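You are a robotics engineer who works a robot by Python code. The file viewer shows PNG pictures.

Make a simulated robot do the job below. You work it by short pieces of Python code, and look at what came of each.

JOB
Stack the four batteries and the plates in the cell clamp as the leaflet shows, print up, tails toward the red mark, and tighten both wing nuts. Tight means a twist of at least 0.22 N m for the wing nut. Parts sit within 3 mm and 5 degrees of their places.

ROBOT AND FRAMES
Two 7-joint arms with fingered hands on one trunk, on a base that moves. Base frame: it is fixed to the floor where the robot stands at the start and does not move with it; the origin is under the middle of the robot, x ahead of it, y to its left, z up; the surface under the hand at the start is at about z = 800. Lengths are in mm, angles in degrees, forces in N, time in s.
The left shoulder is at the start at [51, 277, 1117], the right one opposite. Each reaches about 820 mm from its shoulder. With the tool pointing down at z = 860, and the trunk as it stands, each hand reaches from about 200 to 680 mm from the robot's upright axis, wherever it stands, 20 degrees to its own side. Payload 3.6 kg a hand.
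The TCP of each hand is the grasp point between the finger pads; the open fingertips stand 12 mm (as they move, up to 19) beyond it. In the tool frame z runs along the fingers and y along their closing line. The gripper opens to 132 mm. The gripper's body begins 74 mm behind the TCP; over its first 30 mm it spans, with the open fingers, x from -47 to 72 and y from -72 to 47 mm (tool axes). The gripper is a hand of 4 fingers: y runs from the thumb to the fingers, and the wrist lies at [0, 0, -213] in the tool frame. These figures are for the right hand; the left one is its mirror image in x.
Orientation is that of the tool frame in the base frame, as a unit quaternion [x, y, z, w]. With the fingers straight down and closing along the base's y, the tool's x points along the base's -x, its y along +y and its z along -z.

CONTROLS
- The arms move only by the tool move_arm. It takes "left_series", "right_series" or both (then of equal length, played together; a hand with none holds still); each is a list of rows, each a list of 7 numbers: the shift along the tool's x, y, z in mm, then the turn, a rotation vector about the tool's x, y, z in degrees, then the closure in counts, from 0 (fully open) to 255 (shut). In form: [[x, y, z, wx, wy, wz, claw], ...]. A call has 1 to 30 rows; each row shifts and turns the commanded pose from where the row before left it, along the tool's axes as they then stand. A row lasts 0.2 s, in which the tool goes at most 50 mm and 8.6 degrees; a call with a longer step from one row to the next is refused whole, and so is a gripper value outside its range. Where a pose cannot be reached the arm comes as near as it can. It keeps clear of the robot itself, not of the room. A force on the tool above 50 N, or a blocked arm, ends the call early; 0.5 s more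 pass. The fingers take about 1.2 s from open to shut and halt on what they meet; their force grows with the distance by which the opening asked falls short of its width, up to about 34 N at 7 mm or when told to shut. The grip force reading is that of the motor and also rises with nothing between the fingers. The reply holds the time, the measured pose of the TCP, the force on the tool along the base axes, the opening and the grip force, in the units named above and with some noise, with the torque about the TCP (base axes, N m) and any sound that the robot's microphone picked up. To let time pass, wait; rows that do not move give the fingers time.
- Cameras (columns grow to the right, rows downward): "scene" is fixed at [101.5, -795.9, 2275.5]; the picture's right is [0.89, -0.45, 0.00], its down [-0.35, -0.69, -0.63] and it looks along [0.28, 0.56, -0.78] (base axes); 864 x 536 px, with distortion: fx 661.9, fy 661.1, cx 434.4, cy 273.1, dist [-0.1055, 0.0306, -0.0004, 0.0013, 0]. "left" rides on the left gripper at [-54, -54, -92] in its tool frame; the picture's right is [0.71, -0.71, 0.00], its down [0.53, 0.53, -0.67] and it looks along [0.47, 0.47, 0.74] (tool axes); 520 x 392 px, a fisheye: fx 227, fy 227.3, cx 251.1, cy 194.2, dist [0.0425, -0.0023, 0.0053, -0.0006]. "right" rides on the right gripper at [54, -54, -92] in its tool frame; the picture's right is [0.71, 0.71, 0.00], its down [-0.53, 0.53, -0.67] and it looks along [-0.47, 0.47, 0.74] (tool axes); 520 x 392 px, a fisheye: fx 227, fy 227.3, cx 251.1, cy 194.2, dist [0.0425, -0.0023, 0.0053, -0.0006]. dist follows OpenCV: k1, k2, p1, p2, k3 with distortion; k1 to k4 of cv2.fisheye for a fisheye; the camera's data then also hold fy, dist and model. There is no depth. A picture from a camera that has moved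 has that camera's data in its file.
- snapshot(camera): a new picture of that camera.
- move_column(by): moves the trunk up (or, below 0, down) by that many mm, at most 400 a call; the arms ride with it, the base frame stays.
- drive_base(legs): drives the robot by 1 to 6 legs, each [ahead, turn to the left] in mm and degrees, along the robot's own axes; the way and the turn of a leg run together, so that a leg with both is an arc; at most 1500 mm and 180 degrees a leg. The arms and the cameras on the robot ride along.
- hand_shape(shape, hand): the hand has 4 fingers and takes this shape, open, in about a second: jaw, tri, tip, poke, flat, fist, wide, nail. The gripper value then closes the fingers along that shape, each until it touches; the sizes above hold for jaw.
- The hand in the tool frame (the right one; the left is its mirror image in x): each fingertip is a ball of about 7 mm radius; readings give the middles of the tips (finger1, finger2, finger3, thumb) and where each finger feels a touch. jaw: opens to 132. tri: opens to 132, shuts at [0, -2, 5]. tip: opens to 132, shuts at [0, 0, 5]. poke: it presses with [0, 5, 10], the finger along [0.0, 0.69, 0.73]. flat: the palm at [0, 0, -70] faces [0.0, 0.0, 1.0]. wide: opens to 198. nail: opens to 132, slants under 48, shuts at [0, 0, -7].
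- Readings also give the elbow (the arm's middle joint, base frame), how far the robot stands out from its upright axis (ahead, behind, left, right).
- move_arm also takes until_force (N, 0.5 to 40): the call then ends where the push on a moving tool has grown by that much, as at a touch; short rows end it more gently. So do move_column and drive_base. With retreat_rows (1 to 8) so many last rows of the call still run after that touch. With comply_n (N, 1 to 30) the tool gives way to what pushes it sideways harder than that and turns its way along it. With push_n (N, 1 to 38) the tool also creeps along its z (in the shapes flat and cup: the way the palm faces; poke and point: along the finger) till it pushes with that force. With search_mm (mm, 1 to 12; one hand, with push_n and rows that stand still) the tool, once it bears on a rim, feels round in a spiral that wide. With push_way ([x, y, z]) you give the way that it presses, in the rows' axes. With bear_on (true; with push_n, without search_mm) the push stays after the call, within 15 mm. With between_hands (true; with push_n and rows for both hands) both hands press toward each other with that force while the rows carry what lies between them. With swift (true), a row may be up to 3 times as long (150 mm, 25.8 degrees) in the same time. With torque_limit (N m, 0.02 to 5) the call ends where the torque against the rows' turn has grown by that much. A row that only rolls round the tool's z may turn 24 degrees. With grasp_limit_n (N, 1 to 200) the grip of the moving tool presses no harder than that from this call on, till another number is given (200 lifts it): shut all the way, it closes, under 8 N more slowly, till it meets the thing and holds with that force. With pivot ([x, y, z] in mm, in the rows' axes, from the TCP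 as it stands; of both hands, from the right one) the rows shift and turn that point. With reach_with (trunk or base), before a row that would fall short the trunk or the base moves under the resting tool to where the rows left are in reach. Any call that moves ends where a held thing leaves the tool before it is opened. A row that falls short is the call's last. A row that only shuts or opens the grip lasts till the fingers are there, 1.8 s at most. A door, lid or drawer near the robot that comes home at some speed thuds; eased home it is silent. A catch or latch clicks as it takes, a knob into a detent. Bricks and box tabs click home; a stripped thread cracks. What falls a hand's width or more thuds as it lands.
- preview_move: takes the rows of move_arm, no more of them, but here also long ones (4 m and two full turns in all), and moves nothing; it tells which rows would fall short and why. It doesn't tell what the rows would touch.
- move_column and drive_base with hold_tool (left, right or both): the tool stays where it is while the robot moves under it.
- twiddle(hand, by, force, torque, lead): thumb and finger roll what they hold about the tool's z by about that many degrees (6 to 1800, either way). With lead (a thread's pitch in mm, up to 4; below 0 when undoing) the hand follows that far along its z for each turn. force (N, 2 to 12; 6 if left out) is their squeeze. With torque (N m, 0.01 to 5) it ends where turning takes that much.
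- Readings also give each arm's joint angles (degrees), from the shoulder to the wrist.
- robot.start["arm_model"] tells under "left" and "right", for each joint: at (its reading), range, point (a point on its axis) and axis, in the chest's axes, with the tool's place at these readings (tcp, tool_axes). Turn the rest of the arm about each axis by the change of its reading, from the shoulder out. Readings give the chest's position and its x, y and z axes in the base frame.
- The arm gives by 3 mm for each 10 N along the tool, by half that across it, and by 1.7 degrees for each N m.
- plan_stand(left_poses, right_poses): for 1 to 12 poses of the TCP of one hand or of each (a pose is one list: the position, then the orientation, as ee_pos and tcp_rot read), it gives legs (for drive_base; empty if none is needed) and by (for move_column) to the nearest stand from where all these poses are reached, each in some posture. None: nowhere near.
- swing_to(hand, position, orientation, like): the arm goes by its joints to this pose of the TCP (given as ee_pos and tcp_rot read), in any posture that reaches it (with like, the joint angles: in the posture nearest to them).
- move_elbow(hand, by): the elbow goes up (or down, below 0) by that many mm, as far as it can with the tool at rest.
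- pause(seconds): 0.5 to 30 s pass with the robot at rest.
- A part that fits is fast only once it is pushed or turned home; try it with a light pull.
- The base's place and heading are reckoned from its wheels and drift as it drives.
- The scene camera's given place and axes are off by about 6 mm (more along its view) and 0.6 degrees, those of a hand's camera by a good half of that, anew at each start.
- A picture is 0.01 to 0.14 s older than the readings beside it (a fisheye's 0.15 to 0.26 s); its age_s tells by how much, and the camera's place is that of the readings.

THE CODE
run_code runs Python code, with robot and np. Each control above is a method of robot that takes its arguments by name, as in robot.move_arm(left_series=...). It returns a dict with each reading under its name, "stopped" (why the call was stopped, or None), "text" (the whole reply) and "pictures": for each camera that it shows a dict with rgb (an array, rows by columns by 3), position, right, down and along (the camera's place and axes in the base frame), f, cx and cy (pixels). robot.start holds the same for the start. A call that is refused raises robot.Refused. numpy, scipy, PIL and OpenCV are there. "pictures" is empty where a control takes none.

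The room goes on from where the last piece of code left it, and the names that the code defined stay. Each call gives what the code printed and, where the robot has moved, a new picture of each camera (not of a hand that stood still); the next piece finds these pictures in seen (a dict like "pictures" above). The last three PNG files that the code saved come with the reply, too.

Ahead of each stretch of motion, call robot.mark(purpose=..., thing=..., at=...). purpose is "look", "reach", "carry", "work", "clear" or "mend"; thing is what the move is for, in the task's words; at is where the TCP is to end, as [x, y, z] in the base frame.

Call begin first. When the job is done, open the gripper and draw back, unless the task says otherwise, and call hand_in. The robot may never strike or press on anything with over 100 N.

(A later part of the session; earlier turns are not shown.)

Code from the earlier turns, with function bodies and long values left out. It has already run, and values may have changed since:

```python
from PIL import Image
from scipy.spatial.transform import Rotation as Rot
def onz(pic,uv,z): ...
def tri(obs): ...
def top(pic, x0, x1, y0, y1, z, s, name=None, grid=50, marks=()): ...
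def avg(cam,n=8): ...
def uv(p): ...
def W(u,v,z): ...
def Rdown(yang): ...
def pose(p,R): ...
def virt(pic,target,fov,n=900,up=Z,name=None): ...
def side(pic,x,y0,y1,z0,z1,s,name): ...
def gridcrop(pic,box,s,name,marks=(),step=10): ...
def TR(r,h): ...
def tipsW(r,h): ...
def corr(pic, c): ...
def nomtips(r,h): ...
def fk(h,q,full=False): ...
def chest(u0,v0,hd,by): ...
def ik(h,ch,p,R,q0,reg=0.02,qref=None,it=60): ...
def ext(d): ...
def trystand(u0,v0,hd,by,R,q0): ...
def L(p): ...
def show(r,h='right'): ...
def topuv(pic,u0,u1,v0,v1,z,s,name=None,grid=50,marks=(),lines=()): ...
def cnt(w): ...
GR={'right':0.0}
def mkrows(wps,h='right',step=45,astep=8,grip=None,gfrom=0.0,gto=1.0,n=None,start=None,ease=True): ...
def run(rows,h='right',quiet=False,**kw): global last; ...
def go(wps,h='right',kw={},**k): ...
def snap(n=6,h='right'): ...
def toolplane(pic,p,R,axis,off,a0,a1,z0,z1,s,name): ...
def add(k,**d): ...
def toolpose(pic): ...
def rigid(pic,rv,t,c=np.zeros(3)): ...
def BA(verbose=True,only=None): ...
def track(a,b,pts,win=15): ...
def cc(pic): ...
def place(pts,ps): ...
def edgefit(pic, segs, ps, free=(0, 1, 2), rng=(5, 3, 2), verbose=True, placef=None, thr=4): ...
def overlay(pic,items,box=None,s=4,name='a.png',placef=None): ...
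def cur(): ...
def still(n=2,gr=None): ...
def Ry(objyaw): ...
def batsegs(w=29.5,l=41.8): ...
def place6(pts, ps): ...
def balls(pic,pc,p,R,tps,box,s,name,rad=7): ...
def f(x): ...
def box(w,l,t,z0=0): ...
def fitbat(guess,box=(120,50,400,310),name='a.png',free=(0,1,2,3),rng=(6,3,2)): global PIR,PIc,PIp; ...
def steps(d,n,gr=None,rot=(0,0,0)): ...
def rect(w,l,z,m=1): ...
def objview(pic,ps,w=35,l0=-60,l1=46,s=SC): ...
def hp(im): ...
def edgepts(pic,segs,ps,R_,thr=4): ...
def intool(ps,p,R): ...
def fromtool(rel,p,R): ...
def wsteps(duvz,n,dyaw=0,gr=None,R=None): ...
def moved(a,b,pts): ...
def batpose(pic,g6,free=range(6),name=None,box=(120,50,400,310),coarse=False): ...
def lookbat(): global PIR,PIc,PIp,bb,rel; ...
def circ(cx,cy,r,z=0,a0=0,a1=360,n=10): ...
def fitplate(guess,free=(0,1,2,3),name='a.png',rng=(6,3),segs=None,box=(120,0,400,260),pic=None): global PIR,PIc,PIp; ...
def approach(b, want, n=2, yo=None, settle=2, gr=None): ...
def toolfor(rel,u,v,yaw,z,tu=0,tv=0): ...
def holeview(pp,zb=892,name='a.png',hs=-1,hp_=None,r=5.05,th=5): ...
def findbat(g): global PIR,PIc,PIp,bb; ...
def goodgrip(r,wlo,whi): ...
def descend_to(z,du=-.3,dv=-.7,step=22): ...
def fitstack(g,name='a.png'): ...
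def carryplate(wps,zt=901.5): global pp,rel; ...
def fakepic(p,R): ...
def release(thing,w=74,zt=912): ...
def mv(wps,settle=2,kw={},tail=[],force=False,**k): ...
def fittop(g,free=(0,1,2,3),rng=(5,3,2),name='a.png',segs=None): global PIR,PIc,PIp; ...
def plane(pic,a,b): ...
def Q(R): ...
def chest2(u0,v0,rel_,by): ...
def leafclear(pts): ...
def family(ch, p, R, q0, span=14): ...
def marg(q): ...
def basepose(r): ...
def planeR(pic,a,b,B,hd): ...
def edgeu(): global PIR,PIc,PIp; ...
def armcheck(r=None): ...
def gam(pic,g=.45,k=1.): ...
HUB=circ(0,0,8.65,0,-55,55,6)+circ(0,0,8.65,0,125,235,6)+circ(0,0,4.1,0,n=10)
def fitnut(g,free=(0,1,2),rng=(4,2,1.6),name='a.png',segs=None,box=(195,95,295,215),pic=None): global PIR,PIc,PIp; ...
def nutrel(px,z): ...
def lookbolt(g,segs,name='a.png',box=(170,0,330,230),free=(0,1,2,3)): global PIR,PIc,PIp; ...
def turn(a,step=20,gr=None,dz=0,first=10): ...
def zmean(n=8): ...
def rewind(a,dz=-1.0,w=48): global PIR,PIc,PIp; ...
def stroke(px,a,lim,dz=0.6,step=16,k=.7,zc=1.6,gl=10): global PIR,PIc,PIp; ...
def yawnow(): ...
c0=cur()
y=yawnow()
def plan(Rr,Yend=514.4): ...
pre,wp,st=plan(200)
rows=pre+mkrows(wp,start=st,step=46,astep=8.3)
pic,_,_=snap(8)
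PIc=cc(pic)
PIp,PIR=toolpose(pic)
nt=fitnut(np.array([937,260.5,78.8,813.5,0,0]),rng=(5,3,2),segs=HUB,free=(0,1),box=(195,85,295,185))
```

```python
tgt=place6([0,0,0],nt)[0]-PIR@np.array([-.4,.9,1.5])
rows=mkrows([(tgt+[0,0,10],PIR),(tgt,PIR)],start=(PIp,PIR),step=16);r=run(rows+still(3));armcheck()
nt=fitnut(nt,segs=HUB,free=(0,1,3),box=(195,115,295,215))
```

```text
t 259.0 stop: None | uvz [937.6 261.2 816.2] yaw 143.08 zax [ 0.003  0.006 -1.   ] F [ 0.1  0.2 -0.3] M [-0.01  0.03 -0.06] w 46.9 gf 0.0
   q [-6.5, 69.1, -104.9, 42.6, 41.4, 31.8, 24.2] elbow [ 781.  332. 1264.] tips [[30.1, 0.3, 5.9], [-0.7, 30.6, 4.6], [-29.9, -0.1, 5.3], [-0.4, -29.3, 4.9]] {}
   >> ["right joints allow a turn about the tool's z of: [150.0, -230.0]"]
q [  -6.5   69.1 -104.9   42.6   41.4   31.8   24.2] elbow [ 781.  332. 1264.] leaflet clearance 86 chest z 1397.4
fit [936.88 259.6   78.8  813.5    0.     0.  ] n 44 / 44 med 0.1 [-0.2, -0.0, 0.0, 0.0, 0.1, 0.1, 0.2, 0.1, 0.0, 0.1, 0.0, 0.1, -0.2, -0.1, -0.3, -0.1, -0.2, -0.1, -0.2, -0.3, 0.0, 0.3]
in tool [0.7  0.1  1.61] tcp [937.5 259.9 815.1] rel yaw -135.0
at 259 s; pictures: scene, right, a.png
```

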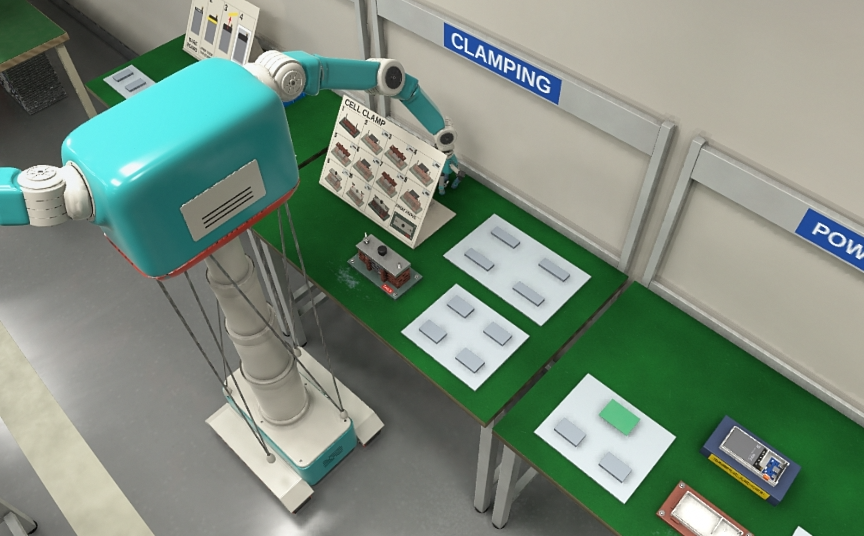

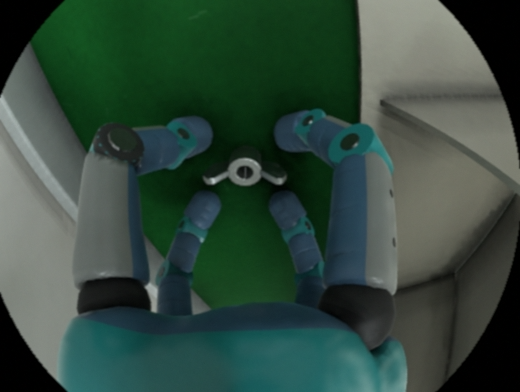

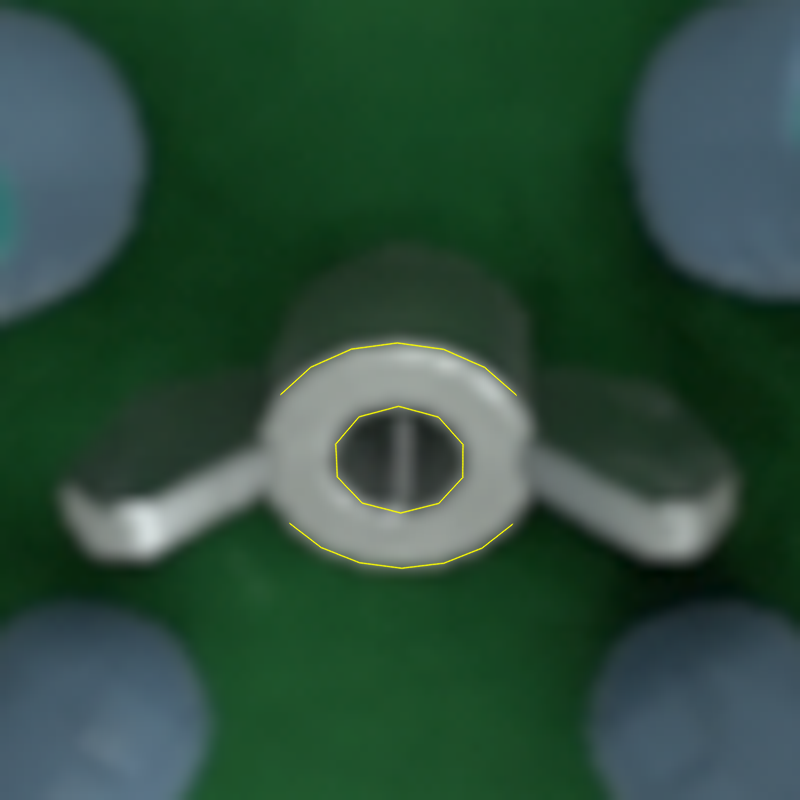

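```python
r=run(steps([.8,-.6,1.9],1)+still(1,255)+still(1,255),grasp_limit_n=10)
t=r.get('right_touch');ok=t and all(t) and 8<r['right_grip_width']<18;print(ok)
if ok:
    robot.mark(purpose='carry',thing='near wing nut',at=L(W(572.6,85,904)))
    run(steps([0,0,-6],1)+steps([0,0,-18],1)+still(2))
pic,_,_=snap(12);PIc=cc(pic);PIp,PIR=toolpose(pic);N1g=PIc
gridcrop(gam(PIc,.7),(195,115,295,235),8,'a.png')
c0=cur()
for Yb in (190,220):
    wp=[(W(936,240,930),Rdown(148)),(W(925,190,1060),Rdown(148+(Yb-148)*.2)),(W(860,150,1112),Rdown(148+(Yb-148)*.4)),(W(760,115,1095),Rdown(148+(Yb-148)*.6)),(W(650,92,1010),Rdown(148+(Yb-148)*.85)),(W(573,85,950),Rdown(Yb))]
    rows=mkrows(wp+[(W(573,85,890),None)],start=c0,step=45);t=robot.preview_move(right_series=rows+[[0,0,0,0,0,90,255]]*3)['text'];print(len(rows),t[:300])
```

```text
t 261.3 stop: None | uvz [937.5 259.7 814.8] yaw 143.08 zax [ 0.005  0.007 -1.   ] F [ 0.1  0.7 -0.4] M [0.   0.01 0.  ] w 12.2 gf 10.1
   q [-6.8, 68.3, -105.1, 41.2, 41.3, 32.3, 24.6] elbow [ 778.  330. 1258.] tips [[13.3, 0.2, 4.6], [0.5, 12.3, 5.2], [-11.4, 0.3, 4.8], [0.3, -12.3, 5.0]] {'right_touch': [[9.2, -1.2, 5.9], [0.6, 8.5, 4.4], [-7.9, 0.4, 4.9], [-0.8, -7.9, 5.5]]}
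   >> ["right joints allow a turn about the tool's z of: [150.0, -230.0]"]
True
t 262.3 stop: None | uvz [937.7 258.4 838.9] yaw 143.08 zax [ 0.005  0.007 -1.   ] F [-0.2 -1.1 -1. ] M [ 0.02 -0.01  0.02] w 12.2 gf 9.9
   q [-7.1, 74.9, -102.7, 51.1, 42.3, 29.5, 20.4] elbow [ 794.  334. 1291.] tips [[13.3, 0.2, 4.6], [0.5, 12.3, 5.2], [-11.4, 0.3, 4.8], [0.3, -12.3, 5.0]] {'right_touch': [[8.5, -1.8, 4.8], [0.8, 8.2, 4.9], [-8.1, 0.8, 4.9], [-0.7, -8.2, 4.4]]}
   >> ["right joints allow a turn about the tool's z of: [160.0, -240.0]"]
19 every row is in reach
right fingertips at the last pose, as now bent (base frame): [[525.0, 275.0, 886.0], [514.0, 261.0, 886.0], [500.0, 271.0, 886.0], [510.0, 285.0, 886.0]]
19 every row is in reach
right fingertips at the last pose, as now bent (base frame): [[522.0, 281.0, 886.0], [520.0, 263.0, 886.0], [503.0, 265.0, 886.0], [504.0, 282.0, 886.0]]
at 262 s; pictures: scene, right, a.png
```

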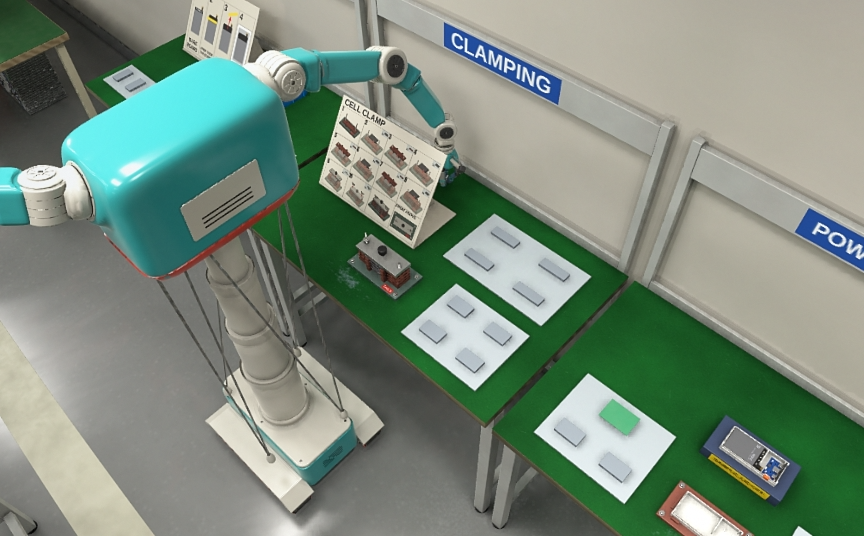

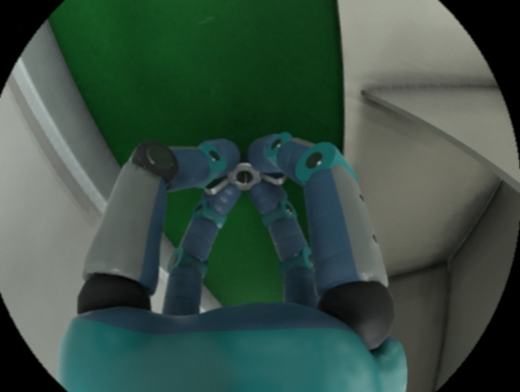

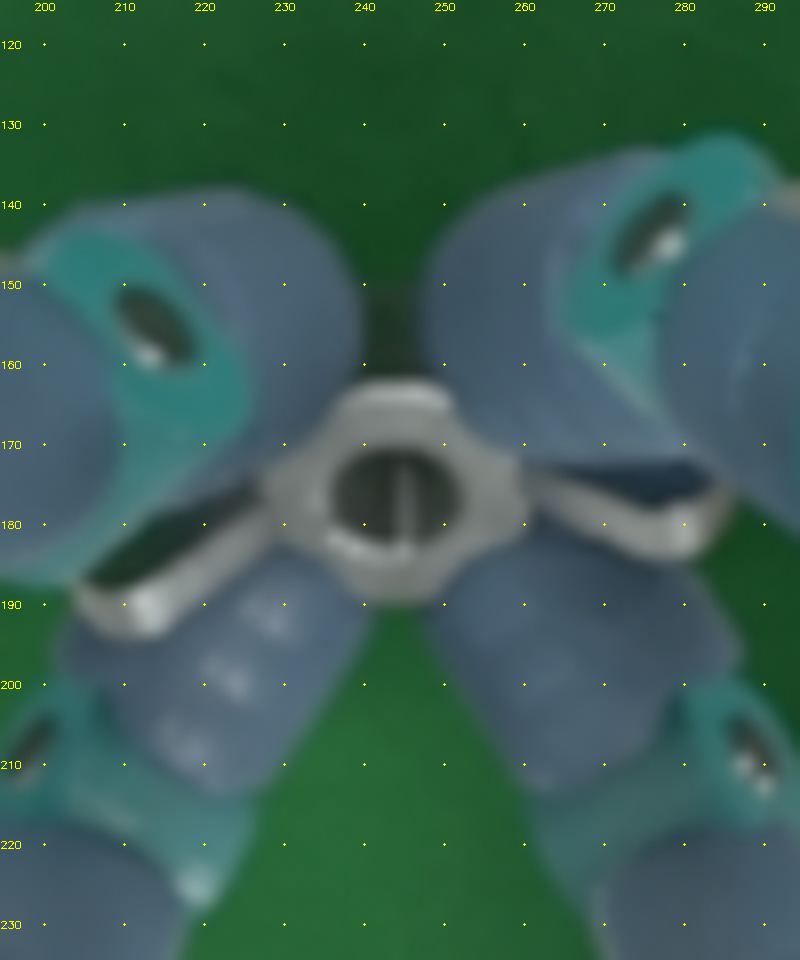

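```python
Yb=190
wp=[(W(936,240,930),Rdown(148)),(W(925,190,1060),Rdown(148+(Yb-148)*.2)),(W(860,150,1112),Rdown(148+(Yb-148)*.4)),(W(760,115,1095),Rdown(148+(Yb-148)*.6)),(W(650,92,1010),Rdown(148+(Yb-148)*.85)),(W(580,86,955),Rdown(Yb)),(W(573,85,940),Rdown(Yb))]
mv(wp,step=45,settle=3);armcheck()
pic,_,_=snap(8);PIc=cc(pic);PIp,PIR=toolpose(pic);B1a=PIc
gridcrop(PIc,(180,70,330,220),6,'a.png')
```

```text
t 266.4 stop: None | uvz [573.4  85.6 940.1] yaw 189.49 zax [-0.003  0.001 -1.   ] F [ 0.2 -0.4 -0.5] M [-0.    0.02  0.01] w 12.2 gf 9.6
   q [-27.8, 69.1, -113.0, 115.9, 125.1, 65.1, -136.4] elbow [ 774.  247. 1293.] tips [[11.6, 0.0, 5.2], [0.5, 12.3, 5.2], [-11.4, 0.3, 4.8], [0.3, -12.3, 5.0]] {'right_touch': [[8.6, 0.2, 5.5], [1.2, 7.8, 4.4], [-7.6, -0.3, 5.2], [-1.1, -7.8, 4.6]]}
   >> ["right joints allow a turn about the tool's z of: [330.0, -50.0]"]
   cam-derived [574.2  85.5 940.7] 189.5
q [ -27.8   69.1 -113.   115.9  125.1   65.1 -136.4] elbow [ 774.  246. 1292.] leaflet clearance 199 chest z 1395.6
at 266 s; pictures: scene, right, a.png
```

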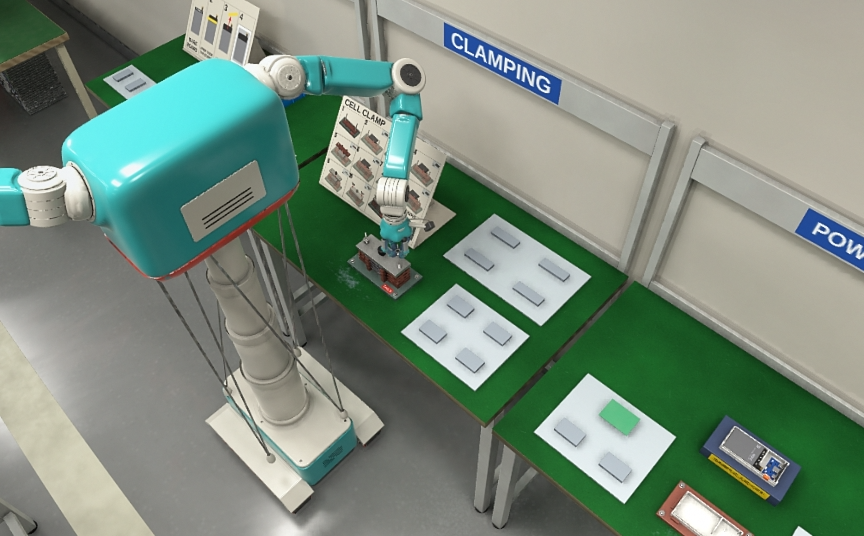

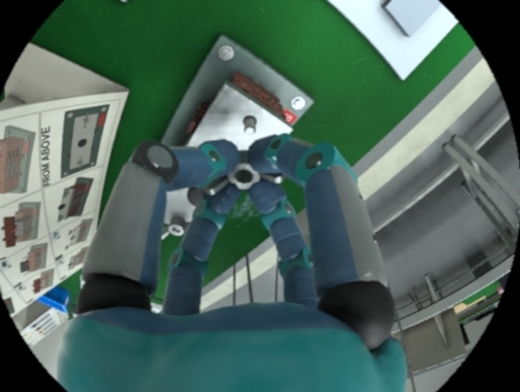

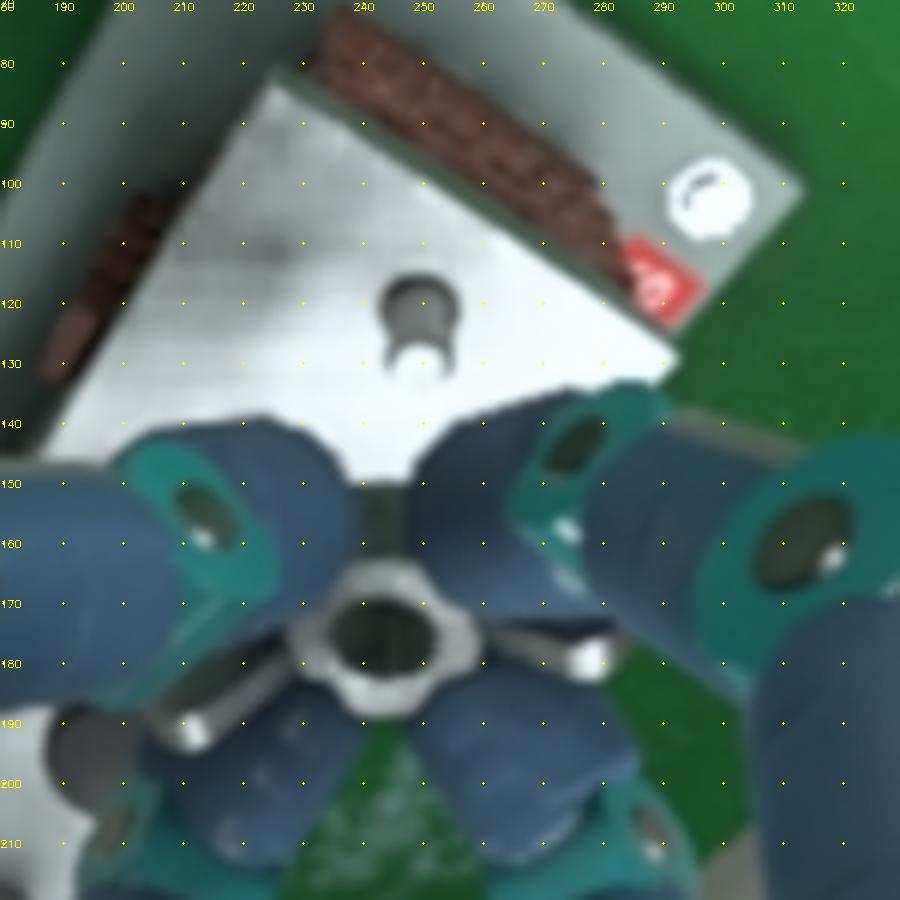

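```python
TE7=[((29.8,-78,0),(29.8,-28,0)),((-27,-80.3,0),(27,-80.3,0))]+circ(0,-66.3,4.9,0,-140,30,8)
b=uv(onz(PIc,np.array([[249.5,130.6]]),890.3))[0];print('bolt',b.round(2))
x=edgefit(PIc,TE7,[b[0],b[1]+66.3,0.2,874.8,0,0],free=(0,1,2),placef=place6,rng=(3,2,1.6))
h=uv(place6([0,-66.3,0],x))[0];print('hole',h.round(2))
NR=nutrel([243.4,175.7],0);print('nut in hand',NR.round(2))
BO=(b[:2]+h[:2])/2
tgt=W(BO[0],BO[1],911.5)-PIR@NR
rows=mkrows([(tgt+[0,0,10],PIR),(tgt,PIR)],start=(PIp,PIR),step=16);run(rows+still(3))
pic,_,_=snap(10);PIc=cc(pic);PIp,PIR=toolpose(pic)
TE8=[((29.8,-78,0),(29.8,-42,0)),((-17,-80.3,0),(27,-80.3,0))]+circ(0,-66.3,4.9,0,-120,10,6)
x2=edgefit(PIc,TE8,x,free=(0,1),placef=place6,rng=(4,2,1.6))
print('hole',uv(place6([0,-66.3,0],x2)).round(2),'nut axis',uv(PIp+PIR@(NR+[0,0,14])).round(2))
overlay(PIc,[(TE8+circ(0,-66.3,3,15.5),x2)],(190,85,310,205),8,'a.png',place6)
```

```text
bolt [571.17  84.63 890.3 ]
fit [571.42 150.93   0.06 874.8    0.     0.  ] n 68 / 68 med 0.1 [-0.1, -0.0, -0.4, -0.2, -0.1, 0.1, 0.2, 0.2, 0.2, 0.1]
hole [571.5   84.63 874.8 ]
nut in hand [-0.37  0.51  0.  ]
t 267.8 stop: None | uvz [570.5  86.7 911.2] yaw 189.82 zax [-0.002 -0.001 -1.   ] F [-0.6  0.3 -0.3] M [-0.03  0.01  0.02] w 12.2 gf 10.1
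   q [-26.6, 65.4, -111.5, 111.2, 128.0, 63.1, -136.3] elbow [ 767.  243. 1272.] tips [[11.6, 0.0, 5.2], [0.5, 12.3, 5.2], [-11.4, 0.3, 4.8], [0.3, -12.3, 5.0]] {'right_touch': [[8.3, 0.2, 5.3], [1.6, 8.2, 4.6], [-7.5, -0.6, 4.4], [-1.3, -8.5, 4.3]]}
   >> ["right joints allow a turn about the tool's z of: [330.0, -50.0]"]
fit [571.53 151.56   0.06 874.8    0.     0.  ] n 51 / 52 med 0.19 [-0.1, 0.1, -0.4, -0.2, 0.1, 0.2, 0.3, 0.1]
hole [[571.6   85.26 874.8 ]] nut axis [570.93  85.72 897.09]
at 268 s; pictures: scene, right, a.png
```

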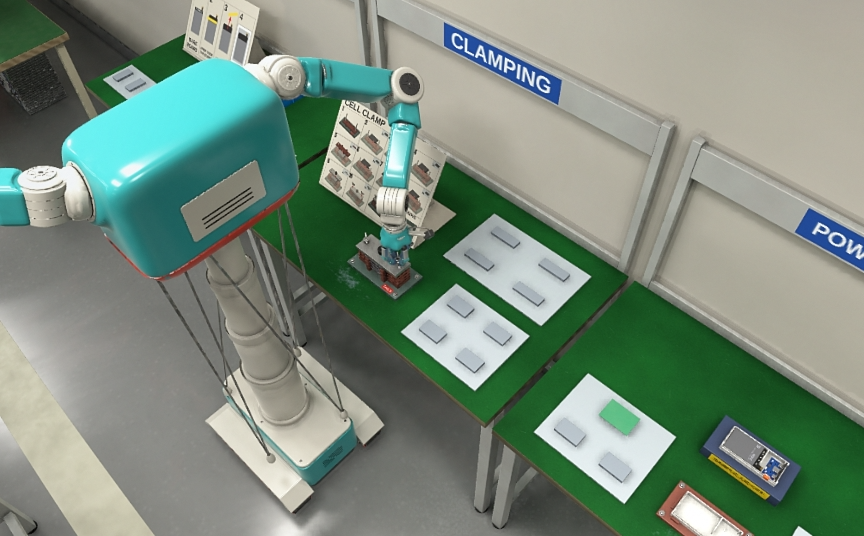

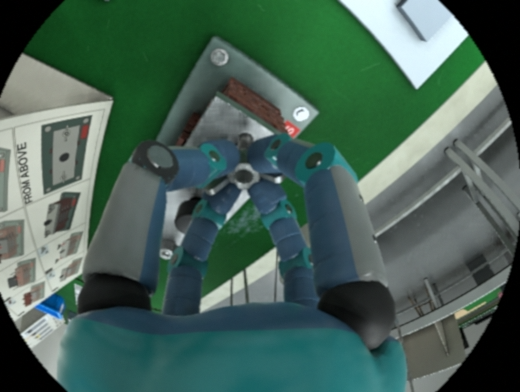

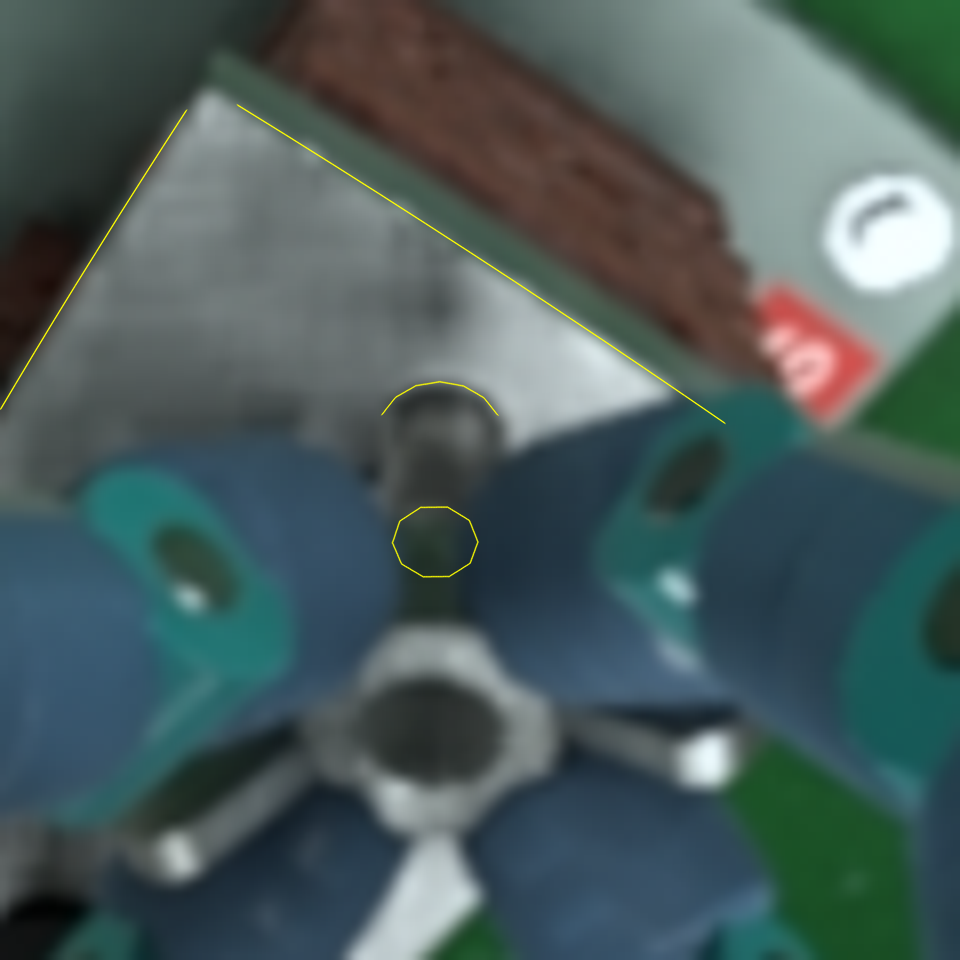

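```python
robot.mark(purpose='work',thing='near wing nut',at=L(W(571.4,85,890)))
r=run(wsteps([0.4,-.3,-3],1)+wsteps([0,0,-16],9)+still(1),until_force=2.5)
pic,_,_=snap(10);PIc=cc(pic);PIp,PIR=toolpose(pic)
x2=edgefit(PIc,TE8[:2],x2,free=(0,1),placef=place6,rng=(4,2,1.6))
print('tcp',uv(PIp).round(2),'hole',uv(place6([0,-66.3,0],x2)).round(2),'nut axis',uv(PIp+PIR@(NR+[0,0,14])).round(2))
overlay(PIc,[(TE8+circ(0,-66.3,3,15.5),x2)],(190,85,310,205),8,'a.png',place6)
```

```text
t 269.3 stop: stopped in row 5 (right hand): the force on the tool changed by as much as was asked; the commanded pose now lies on the row's line, as far along as the tool got | uvz [572.4  86.2 904.1] yaw 189.82 zax [-0.001 -0.003 -1.   ] F [ 0.4 -1.3  1.2] M [-0.05  0.04  0.02] w 12.2 gf 10.1
   q [-26.3, 64.6, -111.2, 109.8, 128.5, 62.3, -135.9] elbow [ 761.  245. 1268.] tips [[11.6, 0.0, 5.2], [0.5, 12.3, 5.2], [-11.4, 0.3, 4.8], [0.3, -12.3, 5.0]] {'right_touch': [[9.9, 0.1, 4.2], [0.5, 7.5, 4.9], [-7.4, 0.2, 5.0], [-1.2, -8.8, 4.9]]}
   >> ["right joints allow a turn about the tool's z of: [330.0, -50.0]", "stopped in row 5 (right hand): the force on the tool changed by as much as was asked; the commanded pose now lies on the row's line, as far along as the tool got"]
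fit [571.76 151.5    0.06 874.8    0.     0.  ] n 38 / 40 med 0.21 [-0.0, -0.0]
tcp [572.03  84.66 904.4 ] hole [[571.84  85.2  874.8 ]] nut axis [571.59  85.07 890.4 ]
at 269 s; pictures: scene, right, a.png
```

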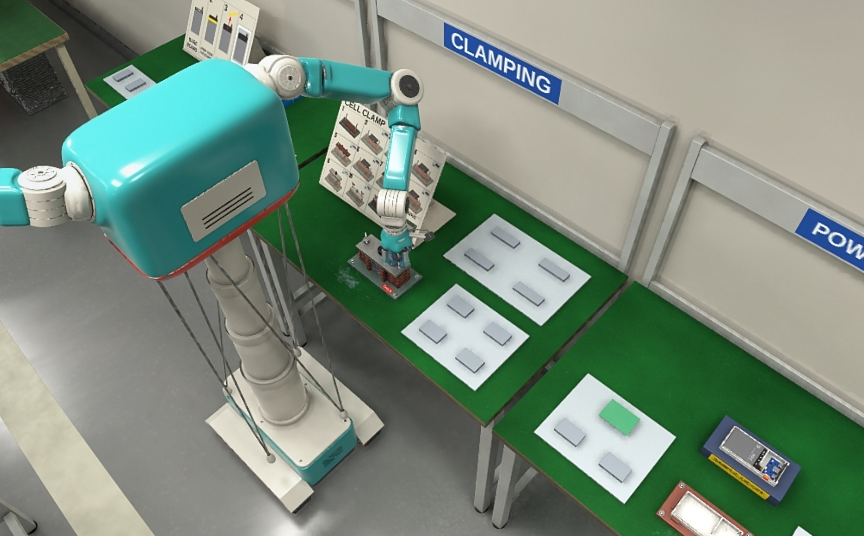

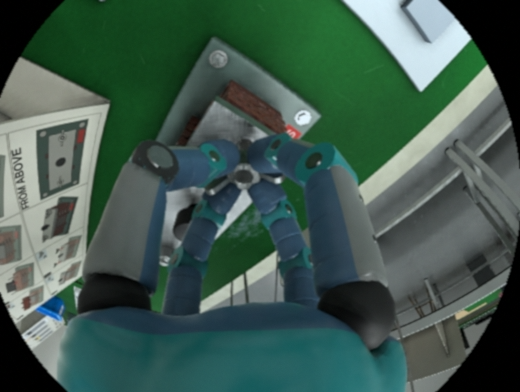

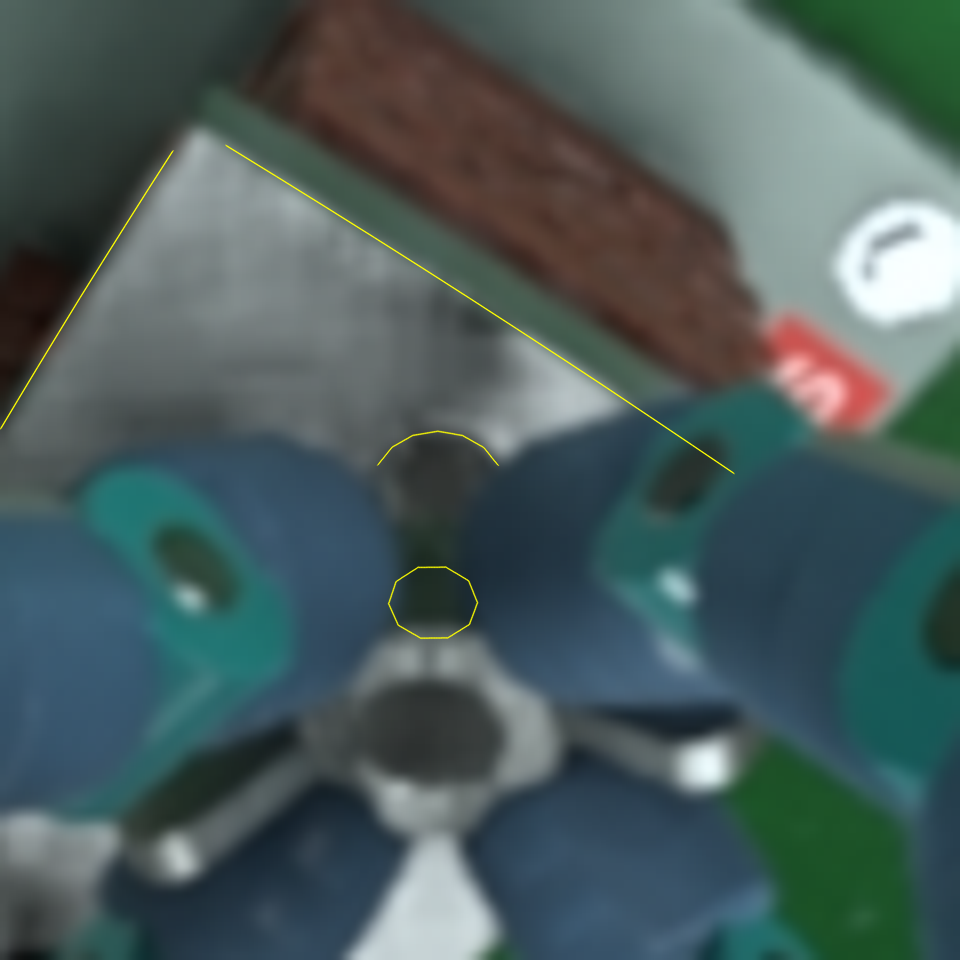

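```python
z0=zmean()
r=run(turn(280,18)+still(2),push_n=4,torque_limit=0.12)
print(z0.round(2),zmean().round(2));armcheck()
pic,_,_=snap(8);PIc=cc(pic);PIp,PIR=toolpose(pic)
gridcrop(PIc,(180,100,310,230),7,'a.png')
```

```text
t 273.6 stop: None | uvz [572.4  83.5 892.6] yaw 269.54 zax [-0.005 -0.009 -1.   ] F [ 0.5 -4.3  4.1] M [-0.03 -0.02  0.03] w 11.7 gf 9.7
   q [-67.9, 58.3, -52.6, 107.2, 129.5, 32.6, 114.1] elbow [ 711.  120. 1360.] tips [[11.6, 0.0, 5.2], [0.5, 12.3, 5.2], [-11.0, -0.2, 4.6], [0.3, -12.3, 5.0]] {'right_touch': [[9.9, -0.6, 5.2], [-0.2, 7.6, 5.4], [-8.4, -0.1, 5.2], [-0.2, -8.2, 4.9]]}
   >> ["right joints allow a turn about the tool's z of: [50.0, -330.0]"]
[572.03  84.66 904.4 ] [573.72  83.71 891.95]
q [-67.9  58.3 -52.6 107.2 129.5  32.6 114.1] elbow [ 713.  118. 1359.] leaflet clearance 225 chest z 1396.3
at 274 s; pictures: scene, right, a.png
```

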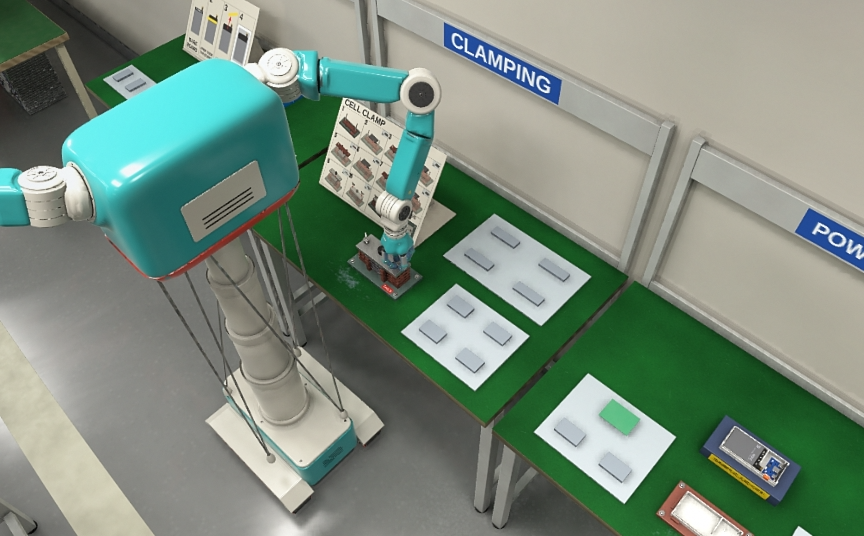

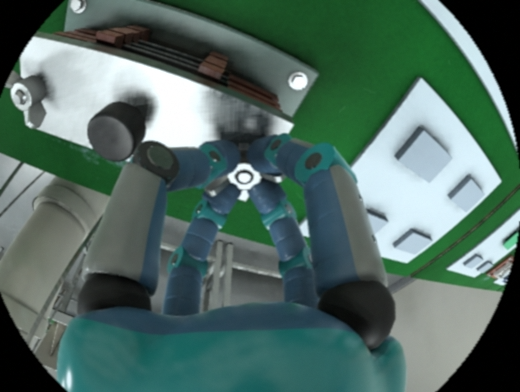

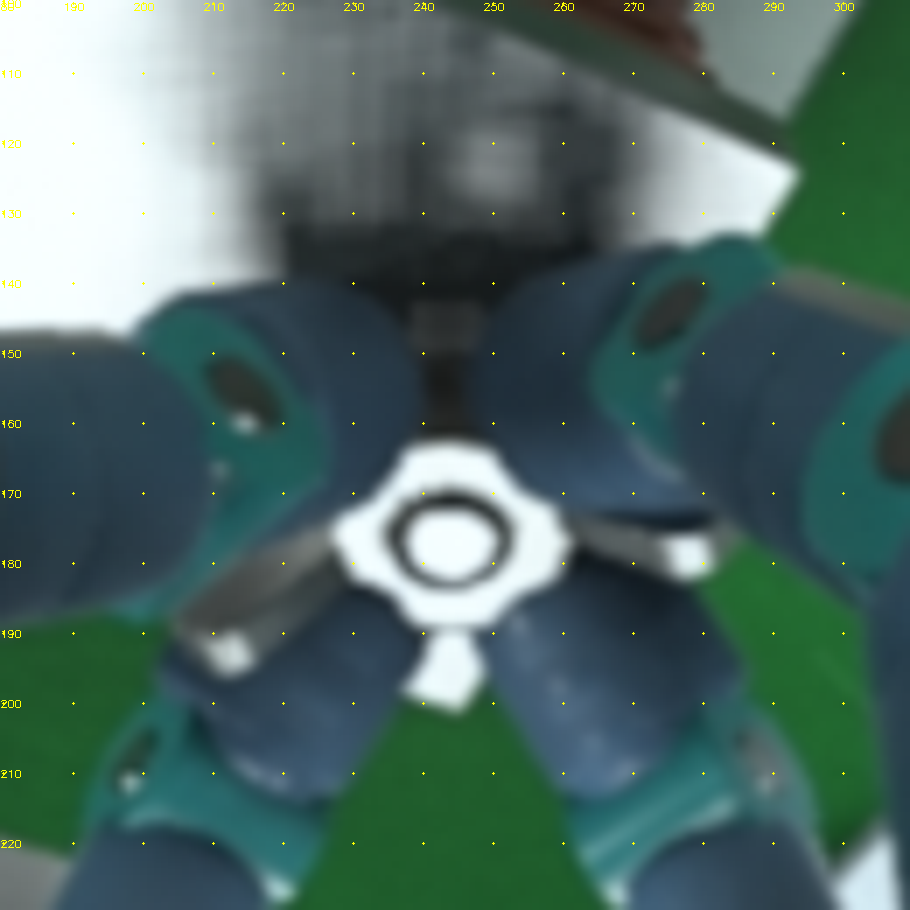

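```python
run([[0,0,-1.0,0,0,0,255.]],quiet=True)
rewind(283,dz=0)
```

```text
>> ["right joints allow a turn about the tool's z of: [50.0, -330.0]"]
   >> ["right joints allow a turn about the tool's z of: [50.0, -330.0]"]
t 280.0 stop: None | uvz [572.5  84.4 892.9] yaw 192.91 zax [-0.002 -0.004 -1.   ] F [ 0.3 -0.  -0.6] M [-0.02  0.02  0.02] w 48.8 gf 0.0
   q [-17.1, 59.5, -122.8, 106.7, 131.9, 66.9, -132.5] elbow [ 755.  271. 1237.] tips [[31.2, -0.1, 4.9], [0.0, 30.0, 4.9], [-30.7, 0.2, 4.9], [0.3, -30.8, 5.8]] {}
   >> ["right joints allow a turn about the tool's z of: [340.0, -50.0]"]
q [ -17.1   59.5 -122.8  106.7  131.9   66.9 -132.5] elbow [ 752.  271. 1238.] leaflet clearance 165 chest z 1400.1
[572.23  85.34 892.45]
at 280 s; pictures: scene, right, a.png
```

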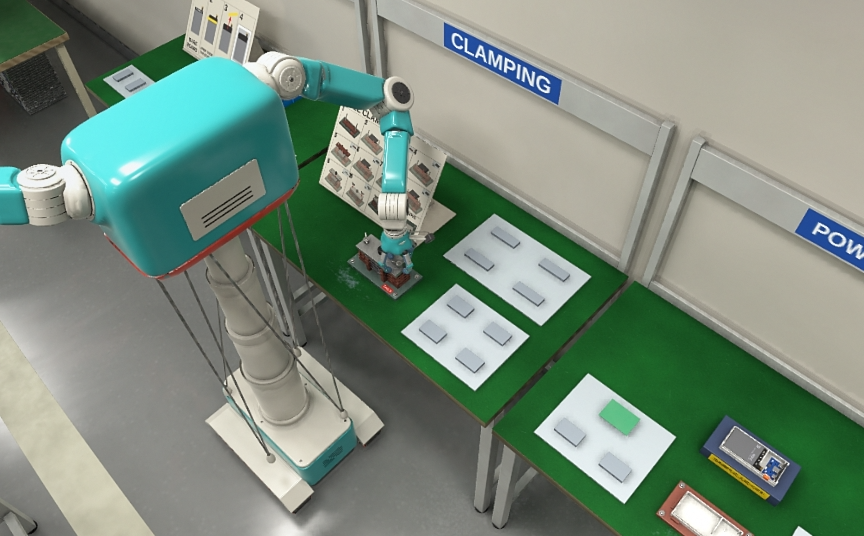

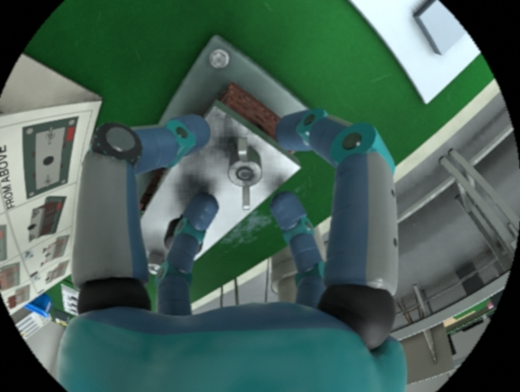

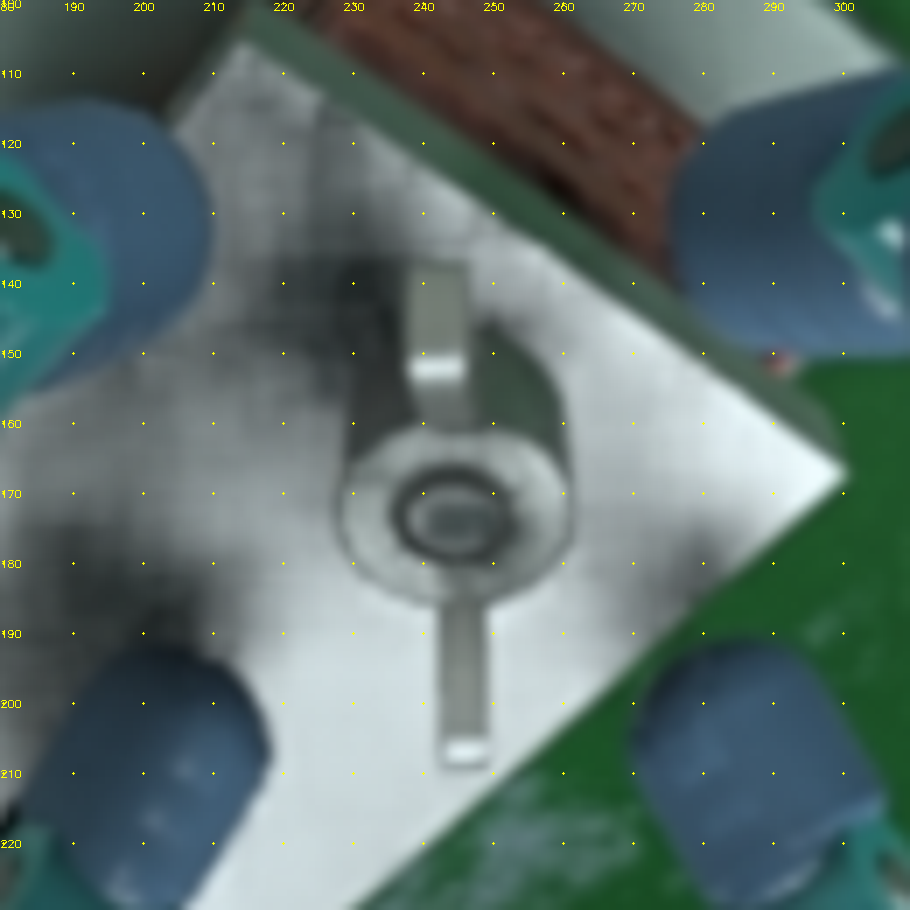

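```python
def stroke(px,a,lim,dz=0.6,step=16,k=.8,zc=1.6,gl=10,kw={},pre=0.):
    global PIc,PIp,PIR
    d=nutrel(px,zc);off=d[:2]-[-.4,.6];dd=np.clip(off,-2.5,2.5)*k;print('offset',off.round(2))
    r=run(steps([dd[0],dd[1],pre],1)+still(1,255)+still(1,255),grasp_limit_n=gl)
    t=r.get('right_touch');assert t and sum(x is not None for x in t)>=3 and r['right_grip_width']<17
    z0=zmean();y0=yawnow()
    r=run(turn(a,step,dz=dz)+still(3),torque_limit=lim,**kw)
    print(z0.round(2),zmean().round(2),'turned',round((y0-yawnow())%360,1));armcheck()
    pic,_,_=snap(8);PIc=cc(pic);PIp,PIR=toolpose(pic)
    gridcrop(PIc,(180,100,310,230),7,'a.png');return r
r=stroke([244.4,173.5],300,0.12,dz=0,step=18,zc=2.1,kw=dict(push_n=3),pre=.6)
```

```text
offset [0.18 0.38]
t 282.2 stop: None | uvz [570.4  84.3 890.5] yaw 192.91 zax [-0.005 -0.003 -1.   ] F [-3.   0.8 -0.5] M [0. 0. 0.] w 14.4 gf 9.8
   q [-17.1, 59.2, -122.7, 106.4, 132.0, 66.9, -132.4] elbow [ 752.  272. 1237.] tips [[13.9, 0.2, 5.2], [0.0, 8.5, 5.4], [-10.2, 0.0, 4.4], [-0.4, -15.6, 4.5]] {'right_touch': [[9.9, -1.1, 5.4], [-0.1, 6.0, 5.5], [-6.1, -2.5, 4.6], [1.6, -10.2, 4.7]]}
   >> ["right joints allow a turn about the tool's z of: [340.0, -50.0]"]
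t 286.9 stop: None | uvz [569.6  82.2 889.5] yaw 252.64 zax [-0.008 -0.011 -1.   ] F [-3.1 -1.5  2.4] M [-0.02  0.01  0.02] w 14.5 gf 9.9
   q [-67.7, 56.8, -51.8, 105.9, 130.4, 31.6, 129.6] elbow [ 708.  118. 1356.] tips [[13.9, 0.2, 5.2], [0.0, 8.5, 5.4], [-10.3, 0.0, 4.7], [-0.4, -15.6, 4.5]] {'right_touch': [[9.8, -0.7, 5.3], [-0.2, 5.0, 5.2], [-5.3, -1.0, 5.2], [2.5, -11.4, 4.3]]}
   >> ["right joints allow a turn about the tool's z of: [40.0, -350.0]"]
[571.16  85.62 889.88] [570.45  81.6  889.86] turned 300.1
q [-67.7  56.8 -51.8 105.9 130.4  31.6 129.6] elbow [ 707.  117. 1358.] leaflet clearance 224 chest z 1399.0
at 287 s; pictures: scene, right, a.png
```

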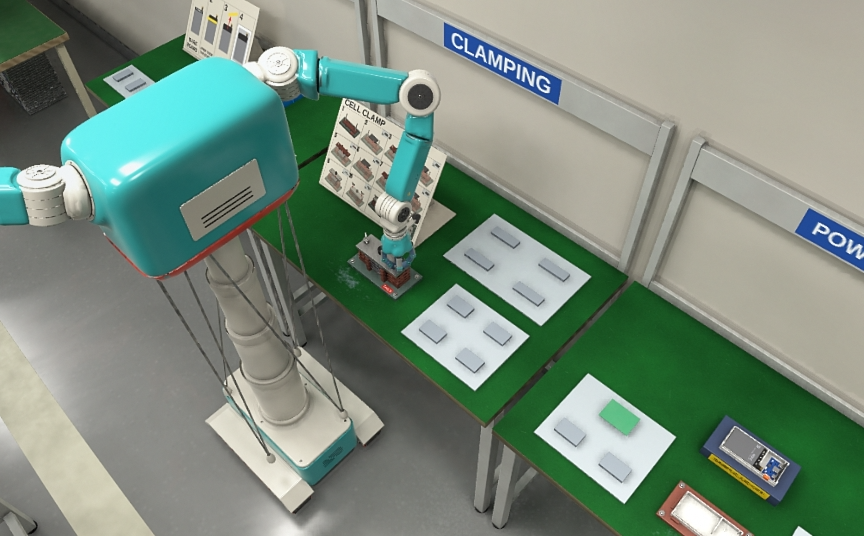

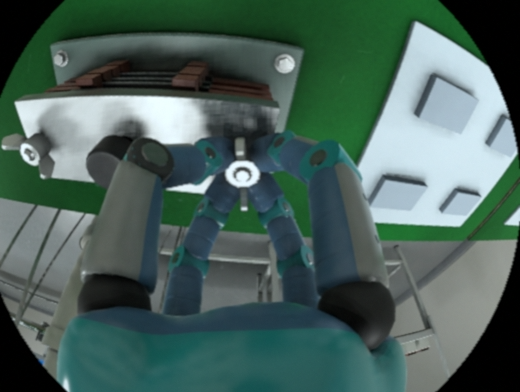

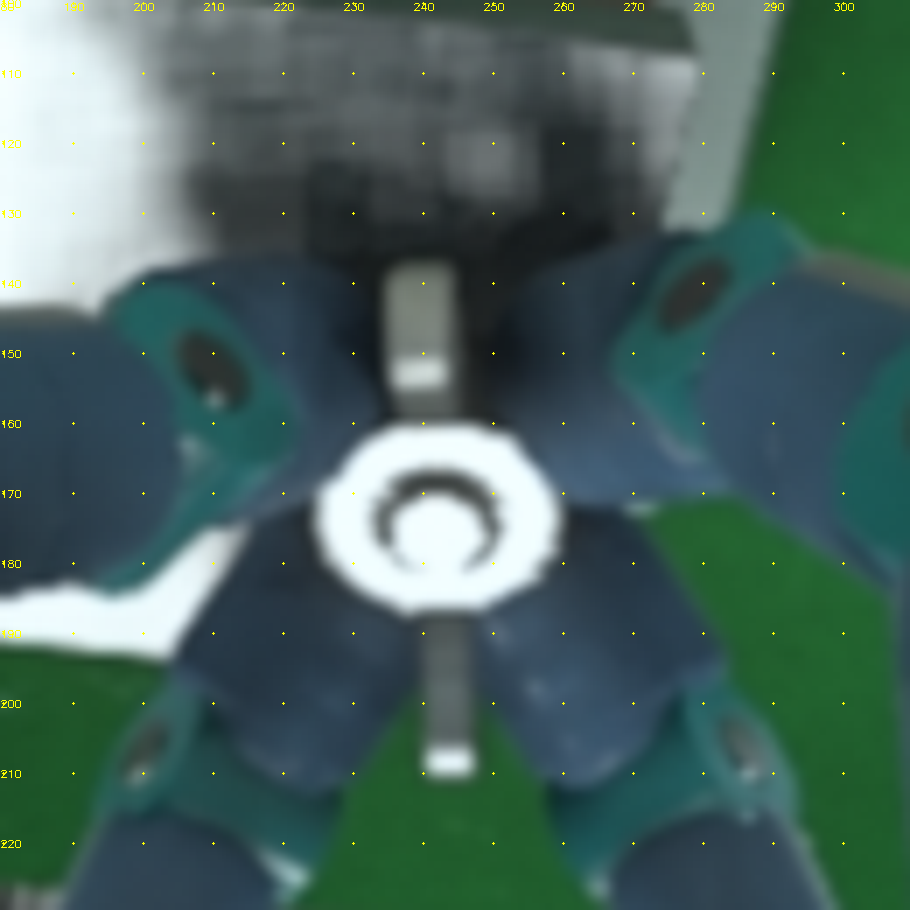

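```python
rewind(274,dz=-.5)
```

```text
>> ["right joints allow a turn about the tool's z of: [40.0, -350.0]"]
t 292.3 stop: None | uvz [571.6  85.5 889.2] yaw 166.67 zax [-0.006 -0.002 -1.   ] F [ 0.9  0.  -0.1] M [0.03 0.03 0.03] w 47.8 gf 0.1
   q [-15.9, 58.4, -124.2, 105.8, 132.5, 67.3, -105.2] elbow [ 752.  274. 1229.] tips [[30.9, 0.2, 3.9], [-0.6, 30.3, 5.4], [-31.2, 0.2, 5.1], [-0.1, -31.0, 4.9]] {}
   >> ["right joints allow a turn about the tool's z of: [310.0, -80.0]"]
q [ -15.9   58.4 -124.2  105.8  132.5   67.3 -105.2] elbow [ 750.  276. 1232.] leaflet clearance 162 chest z 1400.7
[572.23  85.38 887.97]
at 292 s; pictures: scene, right, a.png
```

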